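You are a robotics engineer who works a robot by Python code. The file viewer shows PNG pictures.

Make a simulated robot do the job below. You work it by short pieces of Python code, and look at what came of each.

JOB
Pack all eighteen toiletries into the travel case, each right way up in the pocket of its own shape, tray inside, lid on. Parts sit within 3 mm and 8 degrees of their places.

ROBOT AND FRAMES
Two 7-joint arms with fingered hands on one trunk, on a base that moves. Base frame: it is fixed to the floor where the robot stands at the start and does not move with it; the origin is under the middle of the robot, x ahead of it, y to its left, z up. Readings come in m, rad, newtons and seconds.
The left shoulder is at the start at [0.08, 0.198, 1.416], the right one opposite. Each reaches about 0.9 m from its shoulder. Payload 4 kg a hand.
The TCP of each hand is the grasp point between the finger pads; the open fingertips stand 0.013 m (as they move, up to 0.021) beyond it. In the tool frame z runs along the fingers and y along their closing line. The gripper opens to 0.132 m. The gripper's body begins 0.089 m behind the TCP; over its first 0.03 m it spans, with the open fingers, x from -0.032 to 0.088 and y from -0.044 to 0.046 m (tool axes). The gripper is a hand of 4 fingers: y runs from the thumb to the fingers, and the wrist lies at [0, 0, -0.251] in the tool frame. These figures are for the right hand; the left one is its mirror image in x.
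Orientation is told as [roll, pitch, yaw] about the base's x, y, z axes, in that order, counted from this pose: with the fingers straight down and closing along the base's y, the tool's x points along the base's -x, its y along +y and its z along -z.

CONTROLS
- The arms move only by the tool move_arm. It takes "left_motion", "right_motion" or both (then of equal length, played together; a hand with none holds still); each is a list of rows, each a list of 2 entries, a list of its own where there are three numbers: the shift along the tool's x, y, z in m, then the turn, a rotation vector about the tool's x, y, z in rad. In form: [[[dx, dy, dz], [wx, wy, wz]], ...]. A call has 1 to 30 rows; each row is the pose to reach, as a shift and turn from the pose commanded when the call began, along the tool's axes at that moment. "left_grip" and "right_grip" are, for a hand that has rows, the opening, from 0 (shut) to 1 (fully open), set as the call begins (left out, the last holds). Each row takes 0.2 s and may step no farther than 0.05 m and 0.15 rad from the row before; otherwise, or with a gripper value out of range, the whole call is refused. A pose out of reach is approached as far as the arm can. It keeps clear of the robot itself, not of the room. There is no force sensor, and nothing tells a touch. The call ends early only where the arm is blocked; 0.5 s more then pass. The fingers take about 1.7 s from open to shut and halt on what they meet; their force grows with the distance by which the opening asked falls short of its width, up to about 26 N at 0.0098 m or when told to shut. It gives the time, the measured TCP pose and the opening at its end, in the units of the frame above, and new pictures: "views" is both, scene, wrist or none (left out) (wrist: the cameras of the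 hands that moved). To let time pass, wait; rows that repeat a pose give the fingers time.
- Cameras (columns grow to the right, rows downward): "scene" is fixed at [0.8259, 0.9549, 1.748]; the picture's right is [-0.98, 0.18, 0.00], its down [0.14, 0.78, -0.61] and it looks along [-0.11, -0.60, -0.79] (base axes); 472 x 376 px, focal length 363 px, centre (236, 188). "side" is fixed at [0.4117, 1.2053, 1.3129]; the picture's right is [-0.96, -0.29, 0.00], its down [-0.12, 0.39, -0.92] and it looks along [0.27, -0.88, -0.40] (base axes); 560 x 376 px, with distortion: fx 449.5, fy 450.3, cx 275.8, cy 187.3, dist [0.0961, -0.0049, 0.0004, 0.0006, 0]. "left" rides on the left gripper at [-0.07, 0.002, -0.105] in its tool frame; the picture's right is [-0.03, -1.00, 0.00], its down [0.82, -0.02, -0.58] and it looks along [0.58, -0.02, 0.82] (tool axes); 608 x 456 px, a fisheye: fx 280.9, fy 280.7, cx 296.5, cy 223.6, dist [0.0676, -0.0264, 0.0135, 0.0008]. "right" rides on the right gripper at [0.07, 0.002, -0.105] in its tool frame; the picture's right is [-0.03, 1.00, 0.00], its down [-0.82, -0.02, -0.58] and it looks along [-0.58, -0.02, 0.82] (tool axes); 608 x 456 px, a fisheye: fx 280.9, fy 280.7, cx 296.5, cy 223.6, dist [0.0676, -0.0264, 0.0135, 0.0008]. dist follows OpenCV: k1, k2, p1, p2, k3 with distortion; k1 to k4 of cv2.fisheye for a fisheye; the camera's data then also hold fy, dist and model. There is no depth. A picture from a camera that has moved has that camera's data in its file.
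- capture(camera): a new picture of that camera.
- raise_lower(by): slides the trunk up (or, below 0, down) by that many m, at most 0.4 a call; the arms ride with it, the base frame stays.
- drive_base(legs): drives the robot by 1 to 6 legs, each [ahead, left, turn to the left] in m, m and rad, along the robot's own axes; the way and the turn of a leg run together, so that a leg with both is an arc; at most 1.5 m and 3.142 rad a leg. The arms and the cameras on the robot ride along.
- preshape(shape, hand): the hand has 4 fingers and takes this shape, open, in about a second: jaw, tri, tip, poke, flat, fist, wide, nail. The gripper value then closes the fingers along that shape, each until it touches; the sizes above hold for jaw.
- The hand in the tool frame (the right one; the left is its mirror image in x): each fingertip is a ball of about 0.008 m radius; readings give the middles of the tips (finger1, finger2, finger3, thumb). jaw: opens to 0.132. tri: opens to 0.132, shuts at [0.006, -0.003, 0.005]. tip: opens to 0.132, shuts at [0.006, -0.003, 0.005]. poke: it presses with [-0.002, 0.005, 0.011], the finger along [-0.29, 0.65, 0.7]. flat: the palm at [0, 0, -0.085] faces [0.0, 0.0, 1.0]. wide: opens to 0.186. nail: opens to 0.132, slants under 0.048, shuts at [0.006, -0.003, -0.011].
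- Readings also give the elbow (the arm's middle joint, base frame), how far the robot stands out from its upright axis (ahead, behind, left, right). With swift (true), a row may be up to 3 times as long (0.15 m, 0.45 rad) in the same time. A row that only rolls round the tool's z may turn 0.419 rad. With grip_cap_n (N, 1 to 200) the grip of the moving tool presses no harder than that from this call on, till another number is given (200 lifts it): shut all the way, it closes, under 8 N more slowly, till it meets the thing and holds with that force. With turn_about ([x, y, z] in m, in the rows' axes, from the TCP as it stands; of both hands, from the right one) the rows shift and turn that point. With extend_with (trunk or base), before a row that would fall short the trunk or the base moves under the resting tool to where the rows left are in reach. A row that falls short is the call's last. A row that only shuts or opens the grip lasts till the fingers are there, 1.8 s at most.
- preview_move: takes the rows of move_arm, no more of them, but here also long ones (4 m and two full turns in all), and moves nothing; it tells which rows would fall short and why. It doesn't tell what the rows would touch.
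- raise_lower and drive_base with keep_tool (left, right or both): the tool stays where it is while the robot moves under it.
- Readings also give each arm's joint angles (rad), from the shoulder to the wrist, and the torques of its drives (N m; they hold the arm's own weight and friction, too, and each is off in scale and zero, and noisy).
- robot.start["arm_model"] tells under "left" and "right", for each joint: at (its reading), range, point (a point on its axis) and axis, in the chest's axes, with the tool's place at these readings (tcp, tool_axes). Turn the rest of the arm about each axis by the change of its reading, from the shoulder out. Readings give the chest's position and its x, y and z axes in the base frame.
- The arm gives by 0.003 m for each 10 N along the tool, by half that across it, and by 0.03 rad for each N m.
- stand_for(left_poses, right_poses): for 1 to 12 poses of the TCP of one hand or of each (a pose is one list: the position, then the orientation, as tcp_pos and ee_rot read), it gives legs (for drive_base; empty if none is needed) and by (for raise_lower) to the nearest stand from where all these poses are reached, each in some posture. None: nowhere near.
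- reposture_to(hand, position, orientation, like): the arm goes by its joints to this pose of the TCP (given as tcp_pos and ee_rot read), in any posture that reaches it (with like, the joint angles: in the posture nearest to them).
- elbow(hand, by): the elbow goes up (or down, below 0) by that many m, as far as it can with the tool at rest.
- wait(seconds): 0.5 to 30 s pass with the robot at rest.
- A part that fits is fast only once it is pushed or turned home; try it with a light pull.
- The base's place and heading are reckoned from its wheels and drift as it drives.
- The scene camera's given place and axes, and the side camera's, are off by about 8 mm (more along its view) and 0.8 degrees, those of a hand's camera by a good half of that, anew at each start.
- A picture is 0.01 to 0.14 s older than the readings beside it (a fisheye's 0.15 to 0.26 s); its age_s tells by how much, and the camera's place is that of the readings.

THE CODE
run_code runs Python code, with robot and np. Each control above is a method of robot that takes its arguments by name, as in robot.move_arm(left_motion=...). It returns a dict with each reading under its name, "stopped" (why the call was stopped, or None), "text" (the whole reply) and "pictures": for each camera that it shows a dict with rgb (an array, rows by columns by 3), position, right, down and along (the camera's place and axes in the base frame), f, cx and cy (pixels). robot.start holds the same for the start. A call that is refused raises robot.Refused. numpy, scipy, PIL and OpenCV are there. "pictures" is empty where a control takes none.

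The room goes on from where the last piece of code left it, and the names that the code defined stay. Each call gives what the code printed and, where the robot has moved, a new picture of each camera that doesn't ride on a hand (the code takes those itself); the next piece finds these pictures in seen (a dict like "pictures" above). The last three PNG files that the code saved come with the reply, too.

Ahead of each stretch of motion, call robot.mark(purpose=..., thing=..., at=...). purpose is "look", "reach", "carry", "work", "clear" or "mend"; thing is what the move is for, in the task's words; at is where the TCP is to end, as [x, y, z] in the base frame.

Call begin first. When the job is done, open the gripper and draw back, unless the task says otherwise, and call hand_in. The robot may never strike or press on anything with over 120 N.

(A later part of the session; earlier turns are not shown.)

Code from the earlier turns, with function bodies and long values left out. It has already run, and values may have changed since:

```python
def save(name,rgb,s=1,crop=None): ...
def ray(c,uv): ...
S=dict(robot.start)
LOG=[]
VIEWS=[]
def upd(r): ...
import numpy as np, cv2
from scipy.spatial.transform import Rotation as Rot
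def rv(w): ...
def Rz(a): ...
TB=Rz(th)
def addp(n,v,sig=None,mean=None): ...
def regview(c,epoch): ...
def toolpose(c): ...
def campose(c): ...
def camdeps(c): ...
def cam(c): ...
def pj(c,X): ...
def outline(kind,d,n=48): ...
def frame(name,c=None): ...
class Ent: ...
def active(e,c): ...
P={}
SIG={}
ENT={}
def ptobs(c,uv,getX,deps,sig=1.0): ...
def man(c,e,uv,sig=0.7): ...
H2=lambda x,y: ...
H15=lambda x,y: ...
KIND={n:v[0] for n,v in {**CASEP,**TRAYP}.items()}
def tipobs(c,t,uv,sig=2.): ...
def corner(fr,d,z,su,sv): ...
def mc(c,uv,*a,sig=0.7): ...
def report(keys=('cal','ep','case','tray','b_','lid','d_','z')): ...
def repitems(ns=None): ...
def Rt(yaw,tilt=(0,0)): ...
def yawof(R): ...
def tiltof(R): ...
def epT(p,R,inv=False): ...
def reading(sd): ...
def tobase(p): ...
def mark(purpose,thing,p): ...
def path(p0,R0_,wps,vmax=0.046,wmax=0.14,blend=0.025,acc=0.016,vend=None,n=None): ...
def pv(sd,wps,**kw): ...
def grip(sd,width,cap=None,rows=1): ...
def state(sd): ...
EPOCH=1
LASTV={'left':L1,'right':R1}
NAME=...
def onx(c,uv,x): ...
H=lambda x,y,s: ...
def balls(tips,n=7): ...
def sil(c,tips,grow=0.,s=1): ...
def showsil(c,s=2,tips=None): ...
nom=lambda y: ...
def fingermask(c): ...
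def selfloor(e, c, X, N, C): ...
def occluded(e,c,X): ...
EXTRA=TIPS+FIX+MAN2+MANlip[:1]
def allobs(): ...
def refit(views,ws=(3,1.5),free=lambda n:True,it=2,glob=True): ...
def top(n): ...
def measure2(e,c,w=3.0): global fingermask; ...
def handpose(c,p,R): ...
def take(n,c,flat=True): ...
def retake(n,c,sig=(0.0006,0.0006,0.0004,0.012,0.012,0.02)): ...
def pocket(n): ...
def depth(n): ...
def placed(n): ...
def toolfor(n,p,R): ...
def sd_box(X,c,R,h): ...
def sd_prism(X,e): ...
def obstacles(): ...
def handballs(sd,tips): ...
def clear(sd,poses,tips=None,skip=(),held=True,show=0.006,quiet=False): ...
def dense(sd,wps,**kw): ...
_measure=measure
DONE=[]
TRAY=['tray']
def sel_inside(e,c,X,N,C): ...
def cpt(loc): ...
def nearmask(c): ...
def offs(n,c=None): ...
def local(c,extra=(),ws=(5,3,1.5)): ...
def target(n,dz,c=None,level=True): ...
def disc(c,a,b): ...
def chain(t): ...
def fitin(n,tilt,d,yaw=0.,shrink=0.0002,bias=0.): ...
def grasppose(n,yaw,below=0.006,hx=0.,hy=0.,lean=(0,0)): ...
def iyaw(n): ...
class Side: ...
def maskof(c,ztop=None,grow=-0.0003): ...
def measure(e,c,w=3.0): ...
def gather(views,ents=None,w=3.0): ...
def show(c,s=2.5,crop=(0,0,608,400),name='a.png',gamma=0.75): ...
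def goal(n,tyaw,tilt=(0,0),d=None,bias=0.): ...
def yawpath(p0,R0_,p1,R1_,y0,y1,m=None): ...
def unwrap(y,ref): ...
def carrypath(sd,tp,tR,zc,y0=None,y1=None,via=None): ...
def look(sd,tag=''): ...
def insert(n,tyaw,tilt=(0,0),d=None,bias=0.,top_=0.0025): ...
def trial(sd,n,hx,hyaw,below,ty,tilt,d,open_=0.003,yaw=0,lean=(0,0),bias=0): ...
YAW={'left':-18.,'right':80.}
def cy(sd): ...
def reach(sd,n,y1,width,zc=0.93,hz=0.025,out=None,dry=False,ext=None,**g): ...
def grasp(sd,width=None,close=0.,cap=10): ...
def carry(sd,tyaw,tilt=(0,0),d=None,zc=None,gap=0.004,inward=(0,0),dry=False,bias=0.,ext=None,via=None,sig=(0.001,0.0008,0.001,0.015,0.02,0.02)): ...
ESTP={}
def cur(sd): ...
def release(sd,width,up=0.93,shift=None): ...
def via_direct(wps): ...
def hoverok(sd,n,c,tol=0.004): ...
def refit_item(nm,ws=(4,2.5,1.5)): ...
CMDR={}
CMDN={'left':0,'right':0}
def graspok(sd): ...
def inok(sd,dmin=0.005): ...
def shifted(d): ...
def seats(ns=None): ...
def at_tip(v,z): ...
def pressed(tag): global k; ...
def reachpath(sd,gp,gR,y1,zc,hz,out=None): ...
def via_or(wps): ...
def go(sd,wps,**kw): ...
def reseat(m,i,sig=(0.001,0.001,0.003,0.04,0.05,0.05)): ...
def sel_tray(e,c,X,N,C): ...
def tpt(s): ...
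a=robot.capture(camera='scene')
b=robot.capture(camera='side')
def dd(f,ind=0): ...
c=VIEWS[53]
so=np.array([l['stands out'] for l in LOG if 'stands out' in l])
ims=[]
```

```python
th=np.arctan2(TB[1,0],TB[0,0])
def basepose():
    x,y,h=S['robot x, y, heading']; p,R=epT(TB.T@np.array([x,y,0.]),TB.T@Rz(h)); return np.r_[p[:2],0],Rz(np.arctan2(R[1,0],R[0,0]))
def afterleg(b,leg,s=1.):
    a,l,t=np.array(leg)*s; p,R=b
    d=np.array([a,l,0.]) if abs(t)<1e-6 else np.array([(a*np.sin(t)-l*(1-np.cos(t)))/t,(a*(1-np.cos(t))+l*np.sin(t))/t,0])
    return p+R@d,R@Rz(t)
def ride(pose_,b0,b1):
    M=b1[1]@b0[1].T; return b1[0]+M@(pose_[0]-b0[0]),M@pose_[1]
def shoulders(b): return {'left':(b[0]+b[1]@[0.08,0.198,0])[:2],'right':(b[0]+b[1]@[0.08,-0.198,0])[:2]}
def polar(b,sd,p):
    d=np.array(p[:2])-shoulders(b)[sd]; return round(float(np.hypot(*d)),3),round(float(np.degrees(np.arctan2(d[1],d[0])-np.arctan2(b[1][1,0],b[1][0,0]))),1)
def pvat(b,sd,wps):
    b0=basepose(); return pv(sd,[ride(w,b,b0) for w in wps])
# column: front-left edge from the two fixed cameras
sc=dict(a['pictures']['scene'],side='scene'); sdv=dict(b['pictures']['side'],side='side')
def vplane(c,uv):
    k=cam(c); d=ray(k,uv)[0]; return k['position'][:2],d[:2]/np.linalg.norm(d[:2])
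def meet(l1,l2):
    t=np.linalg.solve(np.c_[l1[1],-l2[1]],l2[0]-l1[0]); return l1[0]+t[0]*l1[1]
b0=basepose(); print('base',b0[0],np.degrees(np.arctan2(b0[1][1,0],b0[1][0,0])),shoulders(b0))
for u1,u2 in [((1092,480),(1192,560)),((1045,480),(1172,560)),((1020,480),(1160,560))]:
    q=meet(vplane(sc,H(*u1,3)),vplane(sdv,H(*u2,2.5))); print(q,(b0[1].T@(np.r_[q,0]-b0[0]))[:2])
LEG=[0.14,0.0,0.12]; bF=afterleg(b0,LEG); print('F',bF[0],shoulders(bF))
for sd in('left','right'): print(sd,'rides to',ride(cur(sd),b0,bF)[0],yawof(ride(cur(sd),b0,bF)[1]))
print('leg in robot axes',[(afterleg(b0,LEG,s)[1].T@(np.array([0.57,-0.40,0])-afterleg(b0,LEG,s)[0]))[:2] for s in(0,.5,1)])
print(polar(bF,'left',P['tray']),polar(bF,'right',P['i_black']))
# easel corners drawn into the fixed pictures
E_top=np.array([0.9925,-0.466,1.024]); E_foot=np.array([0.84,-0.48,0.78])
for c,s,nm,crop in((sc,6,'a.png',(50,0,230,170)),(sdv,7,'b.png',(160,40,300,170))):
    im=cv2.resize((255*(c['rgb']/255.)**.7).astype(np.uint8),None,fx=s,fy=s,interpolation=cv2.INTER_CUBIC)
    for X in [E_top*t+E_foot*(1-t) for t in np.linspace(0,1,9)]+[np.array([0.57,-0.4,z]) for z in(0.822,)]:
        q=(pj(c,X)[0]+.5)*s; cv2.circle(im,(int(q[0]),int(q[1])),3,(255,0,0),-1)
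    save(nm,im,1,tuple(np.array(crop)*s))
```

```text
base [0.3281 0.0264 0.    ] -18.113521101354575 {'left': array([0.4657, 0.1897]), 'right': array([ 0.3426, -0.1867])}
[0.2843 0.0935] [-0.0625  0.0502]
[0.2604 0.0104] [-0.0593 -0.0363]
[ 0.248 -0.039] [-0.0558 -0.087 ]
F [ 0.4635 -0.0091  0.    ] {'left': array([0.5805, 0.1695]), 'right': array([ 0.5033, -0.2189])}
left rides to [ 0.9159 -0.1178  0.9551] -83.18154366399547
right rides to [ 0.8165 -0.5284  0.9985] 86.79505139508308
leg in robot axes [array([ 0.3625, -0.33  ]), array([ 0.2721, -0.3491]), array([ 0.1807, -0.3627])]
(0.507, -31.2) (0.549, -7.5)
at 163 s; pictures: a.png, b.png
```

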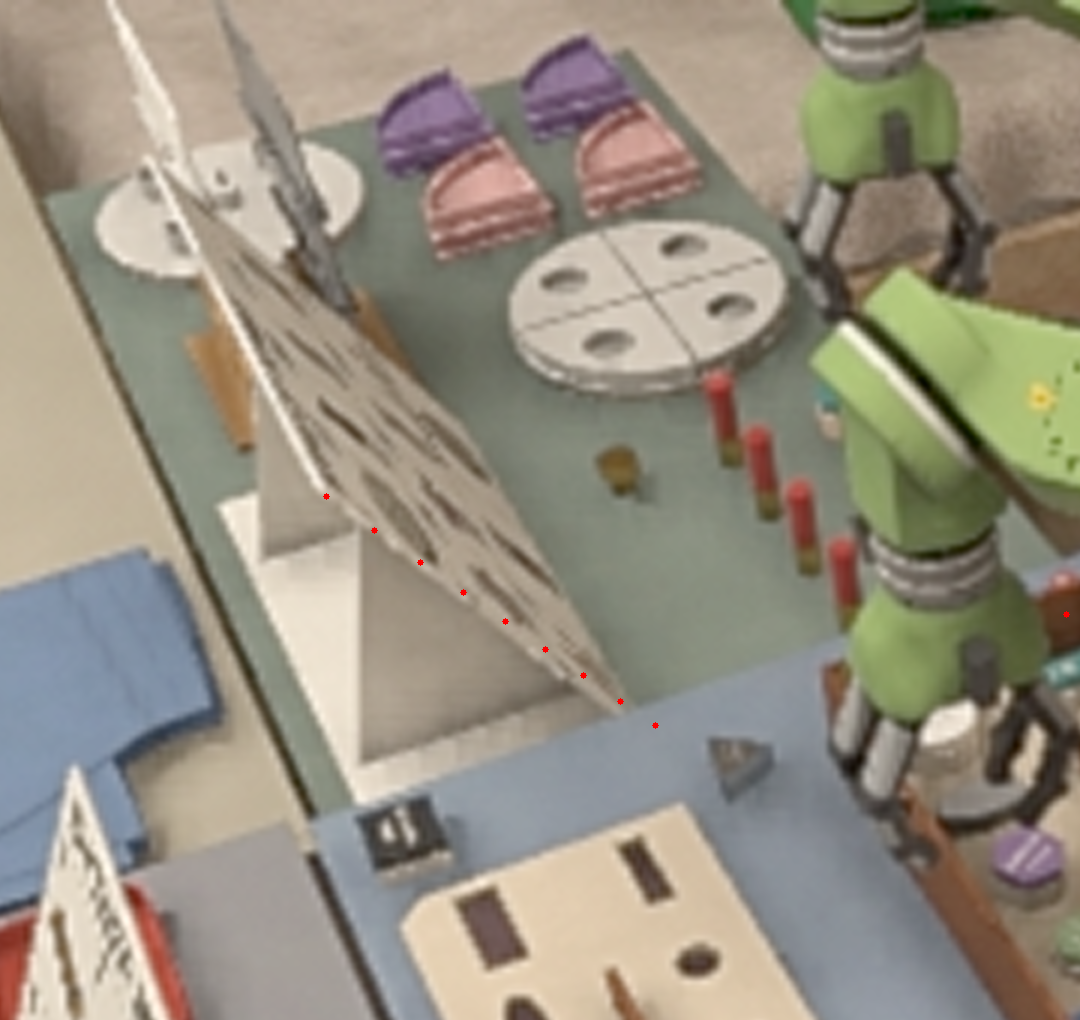

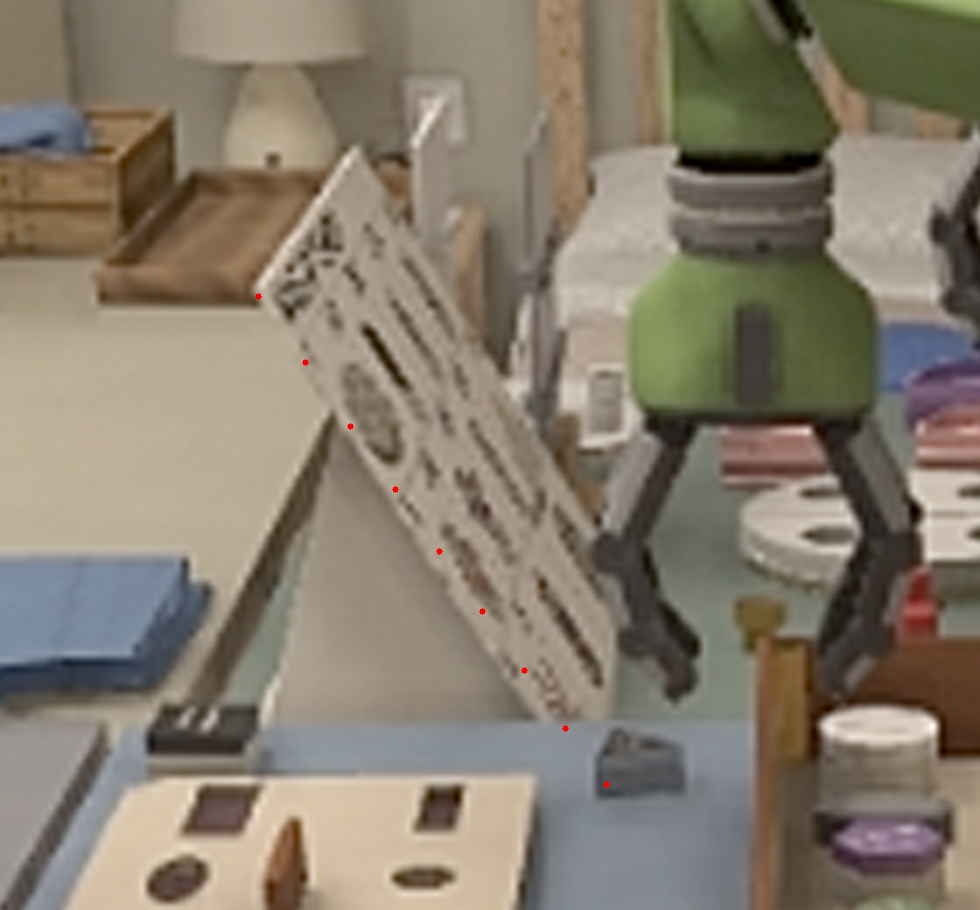

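```python
_obst0=obstacles
def obstacles():
    o=_obst0(); a_=np.array([0.85,0.80]); b_=np.array([0.9925,1.024]); d=b_-a_; L=np.linalg.norm(d); d=d/L
    Re=np.array([[d[0],0,-d[1]],[0,1,0],[d[1],0,d[0]]]); m=(a_+b_)/2
    o['easel']=lambda X:sd_box(X,np.array([m[0],-0.68,m[1]]),Re,np.array([L/2+0.003,0.215,0.005]))
    o['easel_leg']=lambda X:sd_box(X,np.array([0.99,-0.70,0.88]),np.eye(3),np.array([0.06,0.19,0.10]))
    o['easel2']=lambda X:sd_box(X,np.array([1.25,0.0,0.95]),np.eye(3),np.array([0.10,0.26,0.13]))
    return o
def armballs(sd,p,R,b,w=0.05):
    Bs=handballs(sd,nom(0.008+w/2)); X=np.c_[p+Bs[:,:3]@R.T,Bs[:,3]]
    wr=p+R@[0,0,-0.251]; sh=shoulders(b)[sd]; d=wr[:2]-sh; el=np.r_[sh+d/np.linalg.norm(d)*0.15,1.225]
    ex=[np.r_[p+R@[0,0,-z],0.04] for z in(0.15,0.19,0.22,0.251)]+[np.r_[wr*(1-s)+el*s,0.055] for s in np.linspace(0,1,8)]
    return np.vstack([X,ex])
def handsgap(pl,pr,b,wl=0.05,wr=0.05):
    A_=armballs('left',*pl,b,wl); B_=armballs('right',*pr,b,wr); return (np.linalg.norm(A_[:,None,:3]-B_[None,:,:3],axis=2)-A_[:,None,3]-B_[None,:,3]).min()
def densefrom(p0,R0_,wps): 
    pa=[(p0,R0_)]+path(p0,R0_,wps); out=[]
    for (p,R),(q,Q) in zip(pa[:-1],pa[1:]):
        w=Rot.from_matrix(R.T@Q).as_rotvec(); out+=[(p+(q-p)*s,R@rv(w*s)) for s in(.25,.5,.75,1)]
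    return out
Lp=ride(cur('left'),b0,bF); Rp=ride(cur('right'),b0,bF)
for yb in(-2,-92):
    gp,gR=grasppose('black',yb,below=0.005)
    ym=45 if yb==-2 else 0
    wps=[(np.array([0.85,-0.385,0.975]),Rt(ym)),(np.array([1.02,-0.385,0.90]),Rt(yb)),(gp+[0,0,0.025],gR),(gp,gR)]
    D=densefrom(*Rp,wps); clear('right',D,nom(0.008+0.029),held=False,show=0.05); print(yb,'hands gap',min(handsgap(Lp,q,bF) for q in D)); print(pvat(bF,'right',wps))
tp,tR=frame('tray'); gp=tp+[0,0,0.016+0.005]
print(pvat(bF,'left',[(gp+[0,0,0.04],Rt(-90)),(gp,Rt(-90)),(gp+[0,0,0.075],Rt(-90))]))
```

```text
clearance mm {'black': 6.6, 'table': 8.1, 'tray': 9.7, 'easel': 15.1}
-2 hands gap 0.102889152002373
every row is in reach
clearance mm {'black': 6.6, 'table': 8.1, 'tray': 28.1, 'easel': 30.9}
-92 hands gap 0.08779069736393272
every row is in reach
every row is in reach
at 163 s; pictures: scene, side
```

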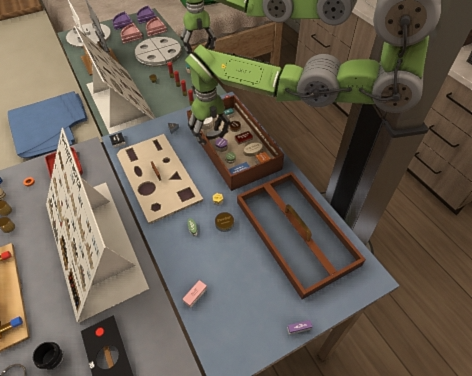

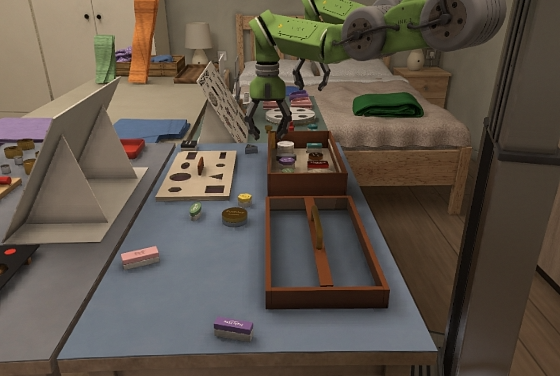

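```python
def drive(leg,purpose,thing,at):
    global EPOCH
    mark(purpose,thing,at); r=upd(robot.drive_base(legs=[leg])); e0=P['ep%d'%EPOCH].copy(); EPOCH+=1
    addp('ep%d'%EPOCH,e0,[0.006,0.006,0.0005,0.001,0.001,0.008])
    for k in('left','right'): LASTV[k]=None; ESTP[k]=None; CMDR.pop(k,None); CMDN[k]=0
    print('stopped',r['stopped'],'t',r['t'],r['robot x, y, heading'],r['trunk travel left (down, up)']); return r
drive(LEG,'reach',NAME['black'],grasppose('black',-2)[0])
c=look('left','after drive F'); show(c,2.5,name='b.png')
print(local(c,('ep2',),ws=(10,6,3,1.5))); print(P['ep2'],SIG['ep2'],P['v%d'%c['id']]); state('left'); state('right'); show(c,2.5)
b_=basepose(); print(b_[0],shoulders(b_))
```

```text
stopped None t 164.6 [0.439, 0.1374, 0.13] [-0.831, 0.009]
(665, 0.17216931407123692)
[ 0.      0.0003 -0.0003  0.0006 -0.     -0.0012] [0.0007 0.0008 0.0004 0.0009 0.0009 0.0018] [ 0.      0.     -0.0006  0.0016 -0.0009 -0.0001]
left t 164.6 p [ 0.9162 -0.1186  0.9544] yaw -83.16 tilt [-0.06  0.05] w 0.0436 q [-0.513, -0.218, 1.377, 0.48, 0.667, -2.004, 1.494]
   tips [[-0.0177, 0.0293, 0.0047], [0.0175, 0.0295, 0.005], [0.0183, -0.029, 0.0047], [-0.0181, -0.0282, 0.0052]]
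right t 164.6 p [ 0.8149 -0.5287  0.9968] yaw 86.67 tilt [ 0.08 -0.29] w 0.0487 q [0.592, -0.234, 1.426, 0.567, 2.377, 2.189, -1.499]
   tips [[0.0183, 0.0336, 0.005], [-0.0178, 0.0322, 0.0056], [-0.0183, -0.0316, 0.0049], [0.0182, -0.0326, 0.0043]]
[ 0.46  -0.007  0.   ] {'left': array([0.5764, 0.172 ]), 'right': array([ 0.5007, -0.2167])}
at 165 s; pictures: scene, side, b.png, a.png
```

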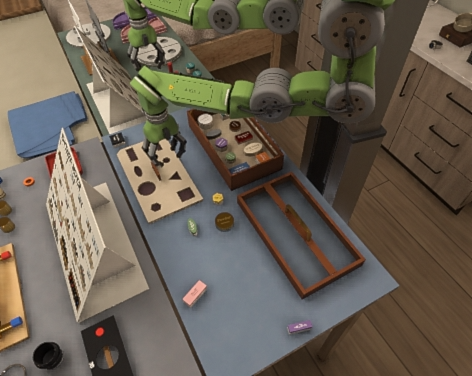

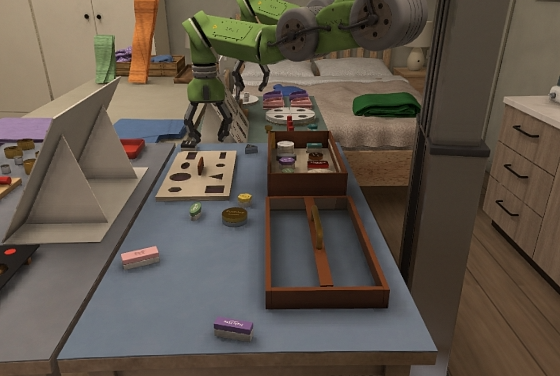

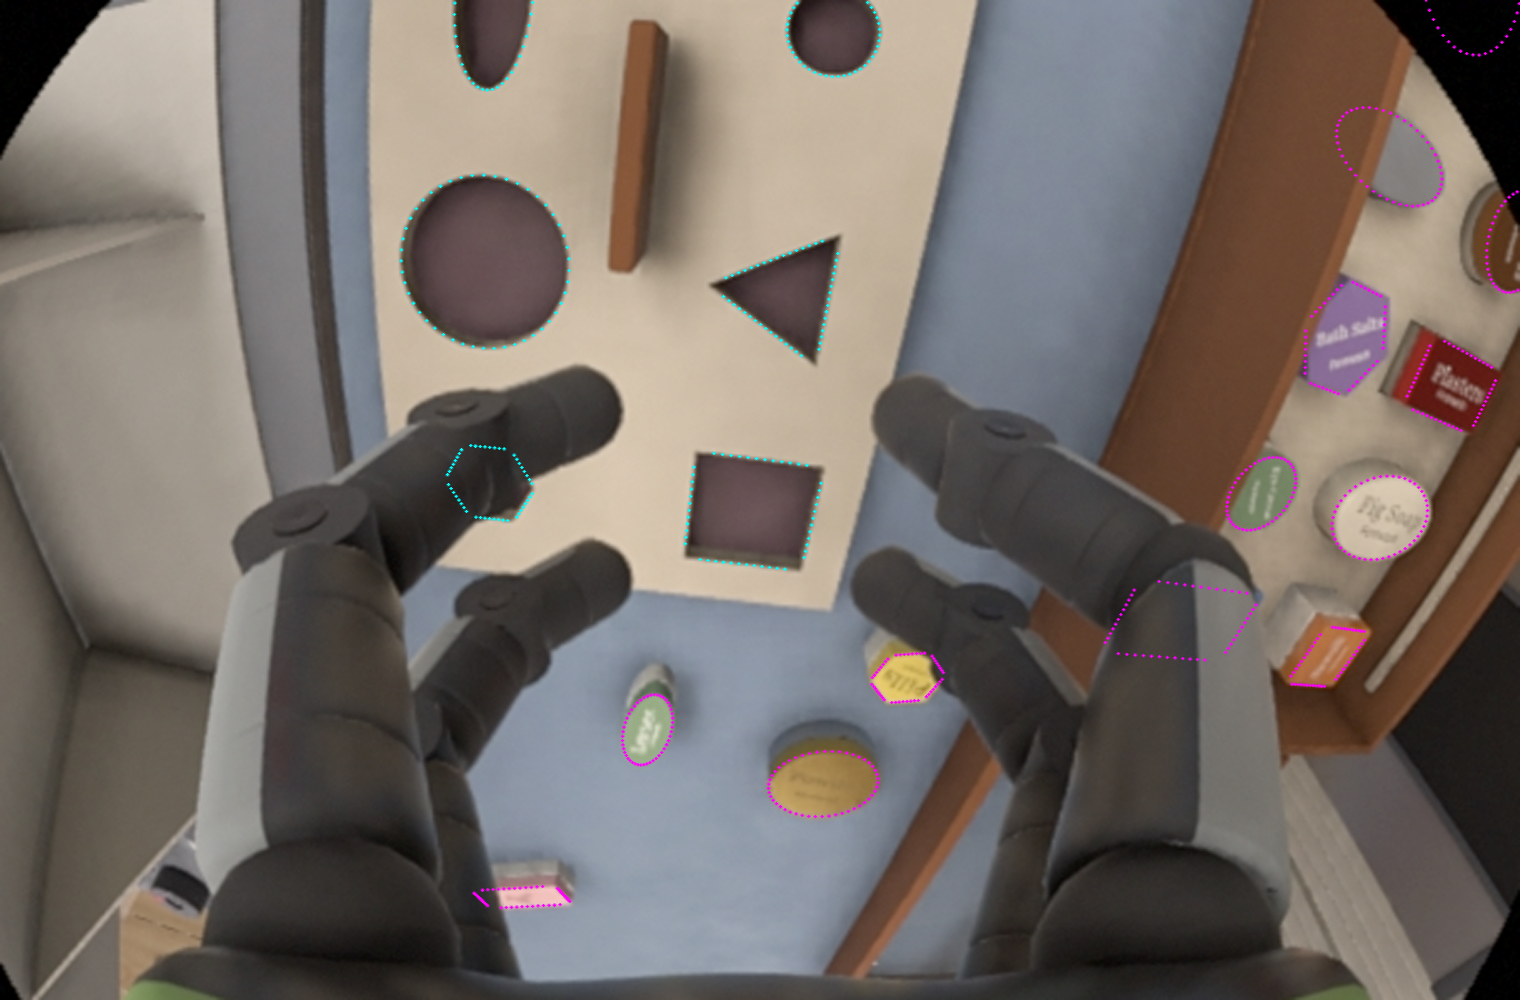

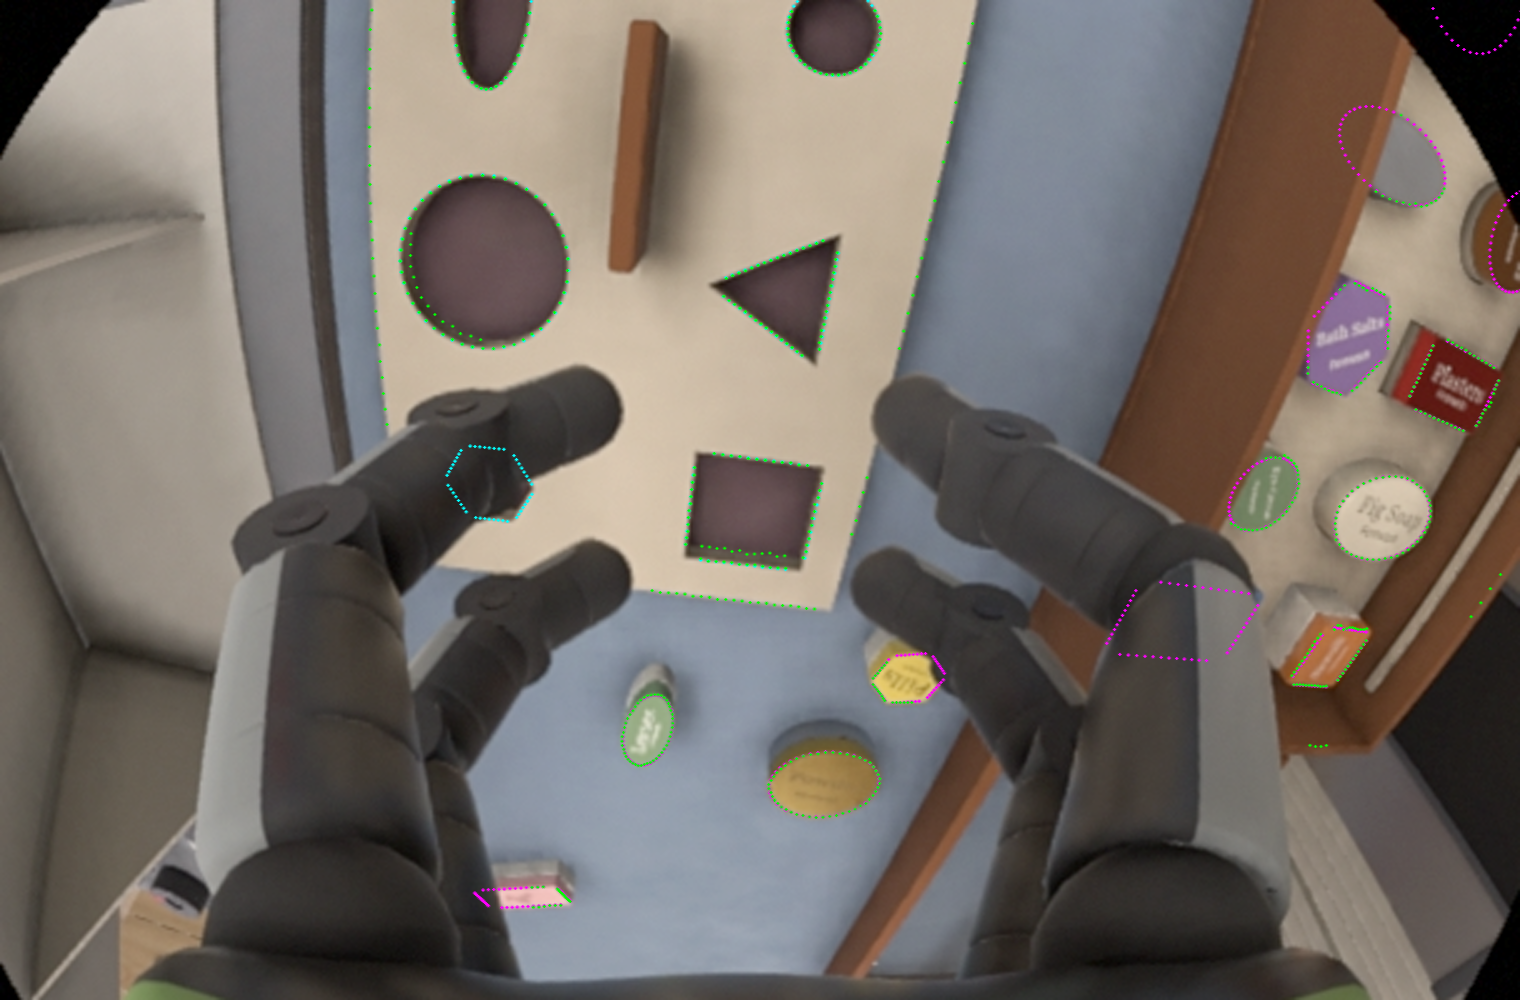

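```python
EXTRA+= [ptobs(c,H(x,y,2.5),tpt(s),['tray','d_th']) for (x,y),s in [((631,20),(1,-1,1)),((657,21),(-1,-1,1)),((609,271),(1,1,1)),((634,272),(-1,1,1)),((669,38),(-1,-1,0)),((648,253),(-1,1,0))]]
print(refit([c],(1.5,),it=1)); print(P['d_th'],SIG['d_th'],P['d_tray'],P['tray'],P['case']); seats()
_obst1=obstacles
def obstacles():
    o=_obst1()
    if 'thandle' in o:
        tp,tR=frame(TRAY[0]); h=P['d_th']; o['thandle']=lambda X:sd_box(X,tp+tR@[0,0,h[2]/2],tR,np.array([0.003,h[1],h[2]/2]))
    return o
keep=P['tray'].copy(); P['tray'][:]=[P['case'][0],P['case'][1],0.8885,P['case'][3]]
for below in(0.005,):
    d=0.006
    trial('right','black',0,0,below,0.0224+0.006,(0,0),d)
    trial('right','black',0,90,below,0.0224+0.006,(0,0),d)
    trial('right','lip',0.018,0,below,0.0126+0.006,(0,0),0.008)
    trial('right','lip',0.018,-90,below,0.0126+0.006,(0,0),0.008)
    trial('right','lip',0.018,180,below,0.0126+0.006,(0,0),0.008)
    trial('left','pink',0,90,below,0.0128+0.006,(0,0),d)
    trial('left','pink',0,0,below,0.0128+0.006,(0,0),d)
    trial('left','purpn',0,0,below,0.0083+0.006,(0,0),0.008)
    trial('left','gell',0,0,below,0.0085+0.006,(0,0),d)
    trial('left','powder',0,90,below,0.0295,(0,0),d)
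    trial('left','powder',0,180,below,0.0295,(0,0),d)
    trial('left','yhex',0,180,below,0.015,(0,0),0.008)
    trial('left','yhex',-0.018,180,below,0.021,(0,0),0.008)
P['tray'][:]=keep
print({n:top(n)-0.822 for n in KIND if n not in DONE})
```

```text
(25862, 0.13061482456760884)
[0.0036 0.0343 0.028 ] [0.0003 0.0004 0.002 ] [0.0908 0.1686] [ 0.9547 -0.1723  0.8344  0.0036] [ 0.6682 -0.1694  0.841  -0.0099]
ground  [ -0.2   0.3 -11.7] yaw 0.0 tilt [-0.8  0.1] sd z 0.2
teal    [ -0.9  -0.3 -11.1] yaw 0.4 tilt [-1.1  0.4] sd z 0.1
brown   [  0.2  -0.  -11.3] yaw -0.0 tilt [0.5 0.4] sd z 0.1
gray    [  0.1   0.9 -11. ] yaw -0.0 tilt [0.5 0.3] sd z 0.2
white   [  0.6  -0.6 -11.5] yaw -0.0 tilt [-0.1  0.1] sd z 0.2
phex    [  1.4   0.2 -11.4] yaw 0.2 tilt [ 0.1 -0.5] sd z 0.1
red     [  0.8  -0.1 -11.4] yaw 0.4 tilt [ 0.5 -0.7] sd z 0.1
soap    [ -0.4   0.1 -11.6] yaw -0.4 tilt [1.  0.5] sd z 0.1
blue    [  1.    0.5 -11.1] yaw 0.3 tilt [ 0.1 -1. ] sd z 0.3
orange  [  0.   -0.  -11.2] yaw 1.2 tilt [0.3 0.8] sd z 0.6
black tilt (0, 0) lean (0, 0) hand [ 0. -0.] d 0.006 yaw -1 play 1.41 held {'tray': 2.1} open {'tray': 2.1, 'wall_v+': 3.9}
black tilt (0, 0) lean (0, 0) hand [ 0. -0.] d 0.006 yaw -91 play 1.41 held {'tray': 2.1, 'wall_u-': 4.2} open {'wall_u-': 2.1, 'tray': 2.1}
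lip tilt (0, 0) lean (0, 0) hand [ 0. -0.] d 0.008 yaw -1 play 1.08 held {'thandle': 3.1, 'tray': 3.7} open {'thandle': 3.2, 'tray': 3.7}
lip tilt (0, 0) lean (0, 0) hand [ 0. -0.] d 0.008 yaw 89 play 1.08 held {'tray': 3.7} open {'tray': 3.7}
lip tilt (0, 0) lean (0, 0) hand [ 0. -0.] d 0.008 yaw 179 play 1.08 held {'wall_u-': -1.6, 'tray': 3.7} open {'wall_u-': -1.6, 'tray': 3.7}
pink tilt (0, 0) lean (0, 0) hand [ 0. -0.] d 0.006 yaw -1 play 0.91 held {'tray': 2.1} open {'tray': 2.1}
pink tilt (0, 0) lean (0, 0) hand [ 0. -0.] d 0.006 yaw 89 play 0.91 held {'tray': 2.1} open {'tray': 2.1}
purpn tilt (0, 0) lean (0, 0) hand [ 0. -0.] d 0.008 yaw 89 play 0.92 held {'tray': 2.2} open {'tray': 2.2}
gell tilt (0, 0) lean (0, 0) hand [ 0. -0.] d 0.006 yaw 89 play 0.95 held {'tray': 1.9} open {'tray': 1.9}
powder tilt (0, 0) lean (0, 0) hand [ 0. -0.] d 0.006 yaw -91 play 1.30 held {'thandle': -1.8, 'tray': 1.8, 'wall_u+': 3.0} open {'thandle': -3.8, 'wall_u+': 0.8, 'tray': 1.8}
powder tilt (0, 0) lean (0, 0) hand [ 0. -0.] d 0.006 yaw 179 play 1.30 held {'tray': 1.8} open {'tray': 1.8}
yhex tilt (0, 0) lean (0, 0) hand [ 0. -0.] d 0.008 yaw 179 play 1.06 held {'tray': 2.0} open {'tray': 2.0}
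yhex tilt (0, 0) lean (0, 0) hand [ 0. -0.] d 0.008 yaw 179 play 1.06 held {'wall_u+': -2.5, 'tray': 2.0} open {'wall_u+': -2.5, 'tray': 2.0}
{'yhex': np.float64(0.023034255255116043), 'powder': np.float64(0.020807947706270924), 'gell': np.float64(0.02088480796479031), 'pink': np.float64(0.02108934336850843), 'black': np.float64(0.021113049886819724), 'tri': np.float64(0.020937924725867307), 'lip': np.float64(0.02474333831665454), 'purpn': np.float64(0.023211331005920766)}
at 165 s; pictures: none, as the robot has not moved
```

```python
YAW['right']=86.7; YAW['left']=-83.2; bF=basepose()
out=[(np.array([0.84,-0.37,0.975]),Rt(45)),(np.array([1.0,-0.37,0.90]),Rt(5))]
gp,gR=grasppose('black',-2,below=0.005)
wps=reachpath('right',gp,gR,-2,0.885,0.022,out); D=dense('right',wps); clear('right',D,nom(0.008+0.029),held=False,show=0.04); g_=min(handsgap(cur('left'),q,bF) for q in D); print('hands gap',g_)
assert g_>0.06
c=reach('right','black',-2,0.058,zc=0.885,hz=0.022,out=out,below=0.005); show(c,2.5); hoverok('right','black',c)
```

```text
clearance mm {'black': 14.4, 'tray': 23.2, 'easel': 27.2, 'table': 30.1}
hands gap 0.10494189677265878
clearance mm {'black': 6.6}
(26111, 0.13103305718798183)
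right t 168.7 p [ 1.024  -0.3936  0.8642] yaw -1.90 tilt [-0.08 -0.12] w 0.0574 q [0.129, 0.618, 0.302, 0.469, 2.639, 1.656, 0.778]
   tips [[0.0178, 0.0362, 0.0048], [-0.0174, 0.0368, 0.0048], [-0.0179, -0.0374, 0.0046], [0.0185, -0.0372, 0.0049]]
black   [ 1.0224 -0.3955] -2.7 top 0.8433 item [44.8] pocket [47.5] [-0.0508  0.1265] sd [0.1]
   top edge points 48 median 0.22
at 169 s; pictures: scene, side, a.png
```

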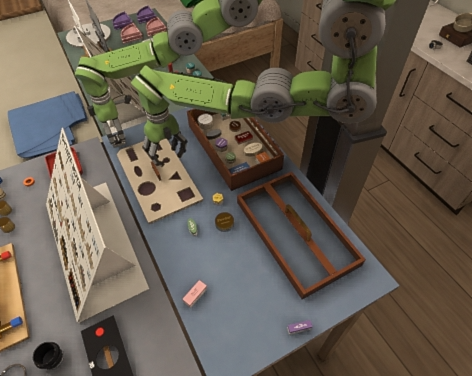

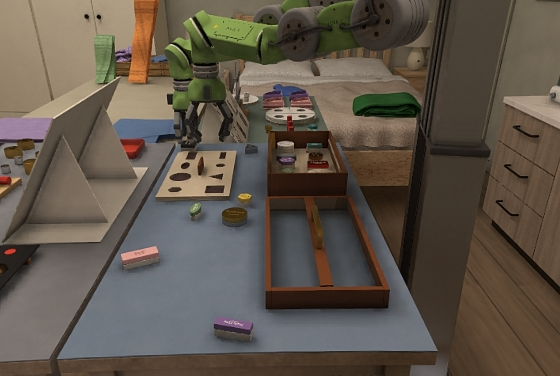

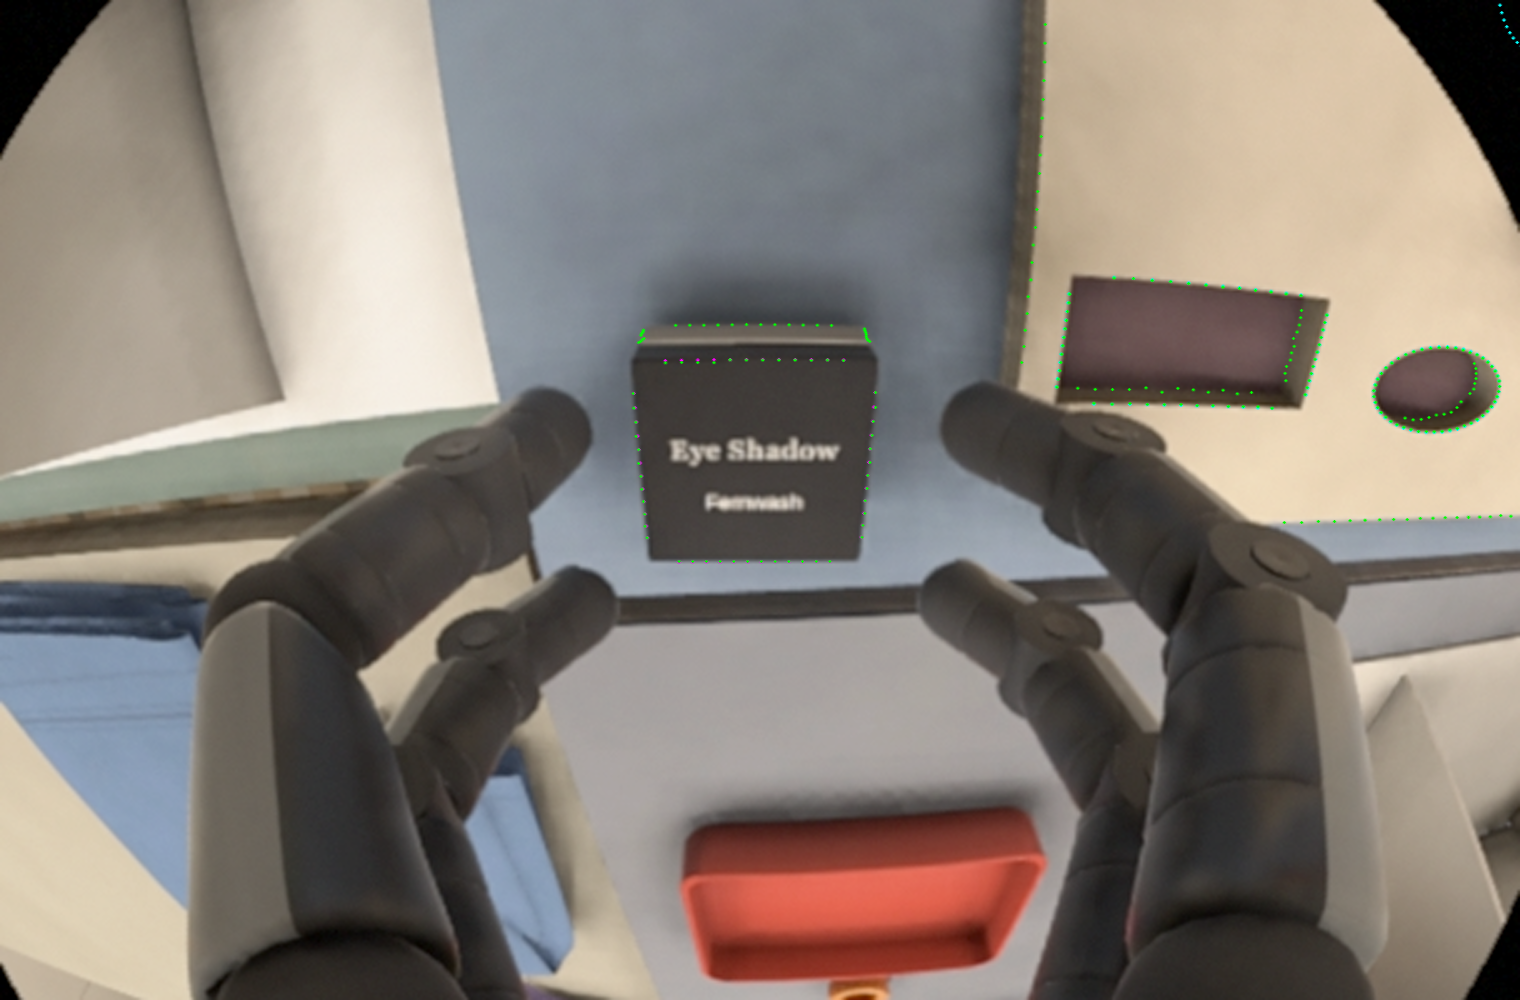

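```python
c=grasp('right',cap=10); show(c,2.5); graspok('right')
```

```text
clearance mm {}
right t 170.9 p [ 1.0219 -0.3947  0.8447] yaw -2.90 tilt [0.04 0.24] w 0.0411 q [0.134, 0.698, 0.187, 0.422, 2.681, 1.559, 0.831]
   tips [[0.0181, 0.029, 0.0047], [-0.0184, 0.0292, 0.0054], [-0.0179, -0.0284, 0.0056], [0.0178, -0.0276, 0.0054]]
   aim [ 1.0224 -0.3955  0.8433] -2.7 in hand [-0.0002  0.0005  0.0227  0.0032  0.0122 -0.0038]
   top edge points 69 median 0.19
at 171 s; pictures: scene, side, a.png
```

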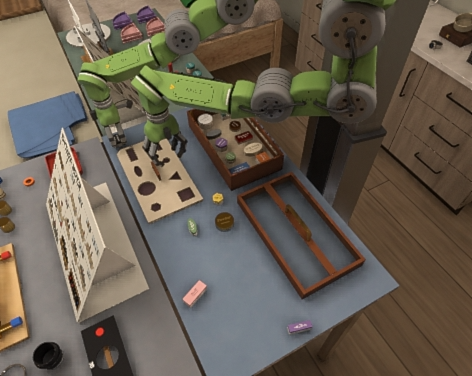

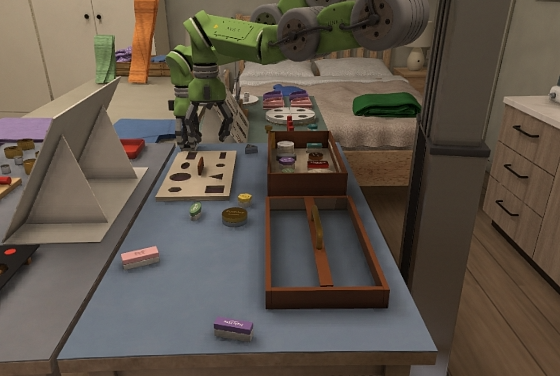

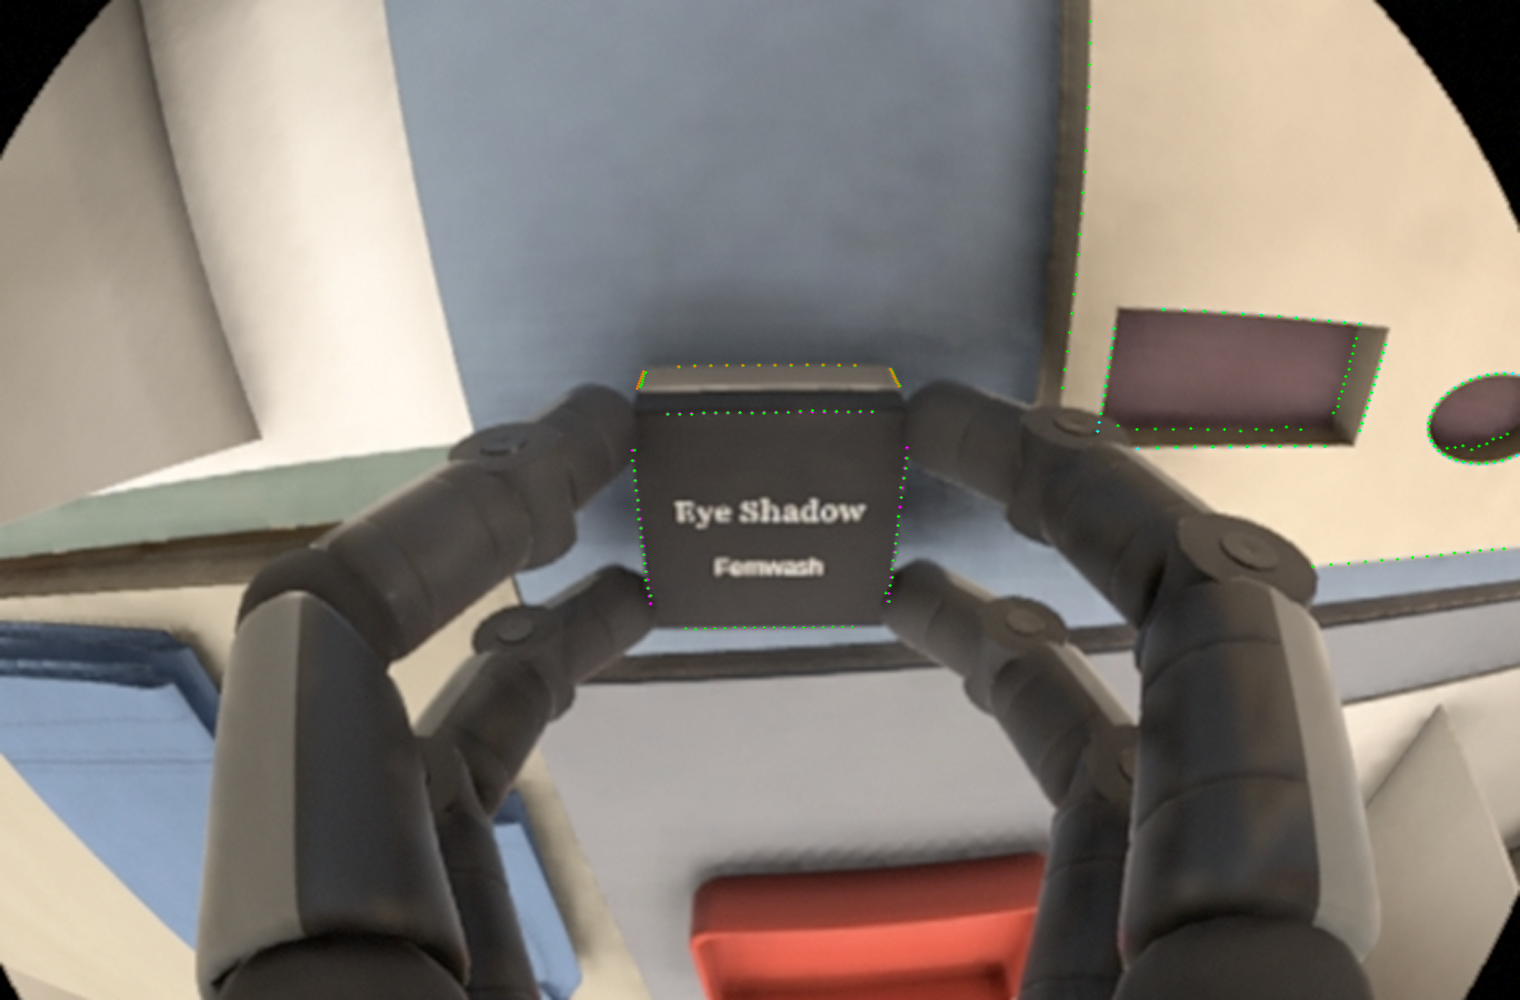

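```python
import copy
_meas1=measure
def measure(e,c,w=3.0):
    return _measure(e,c,w) if getattr(e,'big',False) else _meas1(e,c,w)
def selfloor2(e,c,X,N,C):
    d=C-X; dz=-P[e.z][0]; sh=d[:,:2]/d[:,2:]*dz; ok=-(sh*N[:,:2]).sum(1)>0.0035
    p,R=frame(e.fr,c); Q=(((X-p)@R)[:,:2]+sh@R[:2,:2]-P[e.loc])@Rz(e.yaw0)[:2,:2]; O,On=outline(e.kind,P[e.dim],48)
    return ok&np.all(((Q[:,None]-O[None])*On[None]).sum(2)<-0.002,axis=1)&(np.linalg.norm(d,axis=1)<0.33)
TRAYI=['yhex','powder','gell','pink','black','tri','lip','purpn']
TRAYE=['p_'+n for n in TRAYI]+['f_'+n for n in TRAYI]+['tray_out']
def reparent(keys,fr,i,side=None):
    for k in keys:
        e=ENT[k]; h=copy.copy(e); e.valid=[e.valid[0],i]; ENT['old%d_%s'%(i,k)]=e
        h.valid=[i,10**9]; h.fr=fr; h.side=side; h.big=True
        if k.startswith('f_'): h.sel=selfloor2
        ENT[k]=h
_placed0=placed
def placed(n):
    v0={q:ENT[q+n].valid[0] for q in('p_','f_')}; _placed0(n)
    for q in v0: ENT[q+n].valid[0]=v0[q]
p0,R0_=cur('right')
wps=[(p0+[0,0,0.03],R0_),(np.array([0.99,-0.37,0.905]),R0_),(np.array([0.86,-0.37,0.935]),Rt(5)),(np.array([0.82,-0.45,0.945]),Rt(12))]
D=dense('right',wps); clear('right',D[6:],show=0.04); g_=min(handsgap(cur('left'),q,bF) for q in D); print('hands gap',g_); assert g_>0.06
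mark('carry',NAME['black'],wps[-1][0]); go('right',wps); YAW['right']=12
tp,tR=frame('tray'); ty=np.degrees(P['tray'][3])-90; gp=tp+[0,0,0.016+0.005]
wl=[(gp+[0,0,0.06],Rt(ty)),(gp+[0,0,0.026],Rt(ty))]
clear('left',dense('left',wl)+[(gp,Rt(ty))],nom(0.008+0.012),held=False,show=0.02); print('hands gap',handsgap((gp,Rt(ty)),cur('right'),bF))
mark('reach','tray handle',gp); go('left',wl,width=0.024,vend=0.008,hold=1); YAW['left']=ty
c=look('left','hover tray'); local(c); print(refit([c],(1.5,),it=1)); state('left'); show(c,2.5)
c2=look('right','black waits'); retake('black',c2,(0.001,0.0008,0.001,0.015,0.02,0.02)); local(c2); print(P[ENT['black'].fr]); show(c2,1.5,name='b.png')
```

```text
clearance mm {'easel': 31.7, 'tray': 34.3}
hands gap 0.10326887245203459
clearance mm {'tray': 8.0, 'thandle': 9.0}
hands gap 0.16646046311166143
(26781, 0.13109181554479643)
left t 175.6 p [ 0.9543 -0.1722  0.8828] yaw -89.62 tilt [ 0.03 -0.2 ] w 0.0235 q [-0.548, 0.251, 0.827, 0.349, 0.52, -1.707, 1.271]
   tips [[-0.0184, 0.0203, 0.0048], [0.0183, 0.02, 0.0049], [0.0178, -0.0199, 0.0047], [-0.0174, -0.0195, 0.0048]]
[-0.0004  0.0005  0.0226 -0.0024  0.0139 -0.0035]
at 176 s; pictures: scene, side, a.png, b.png
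```

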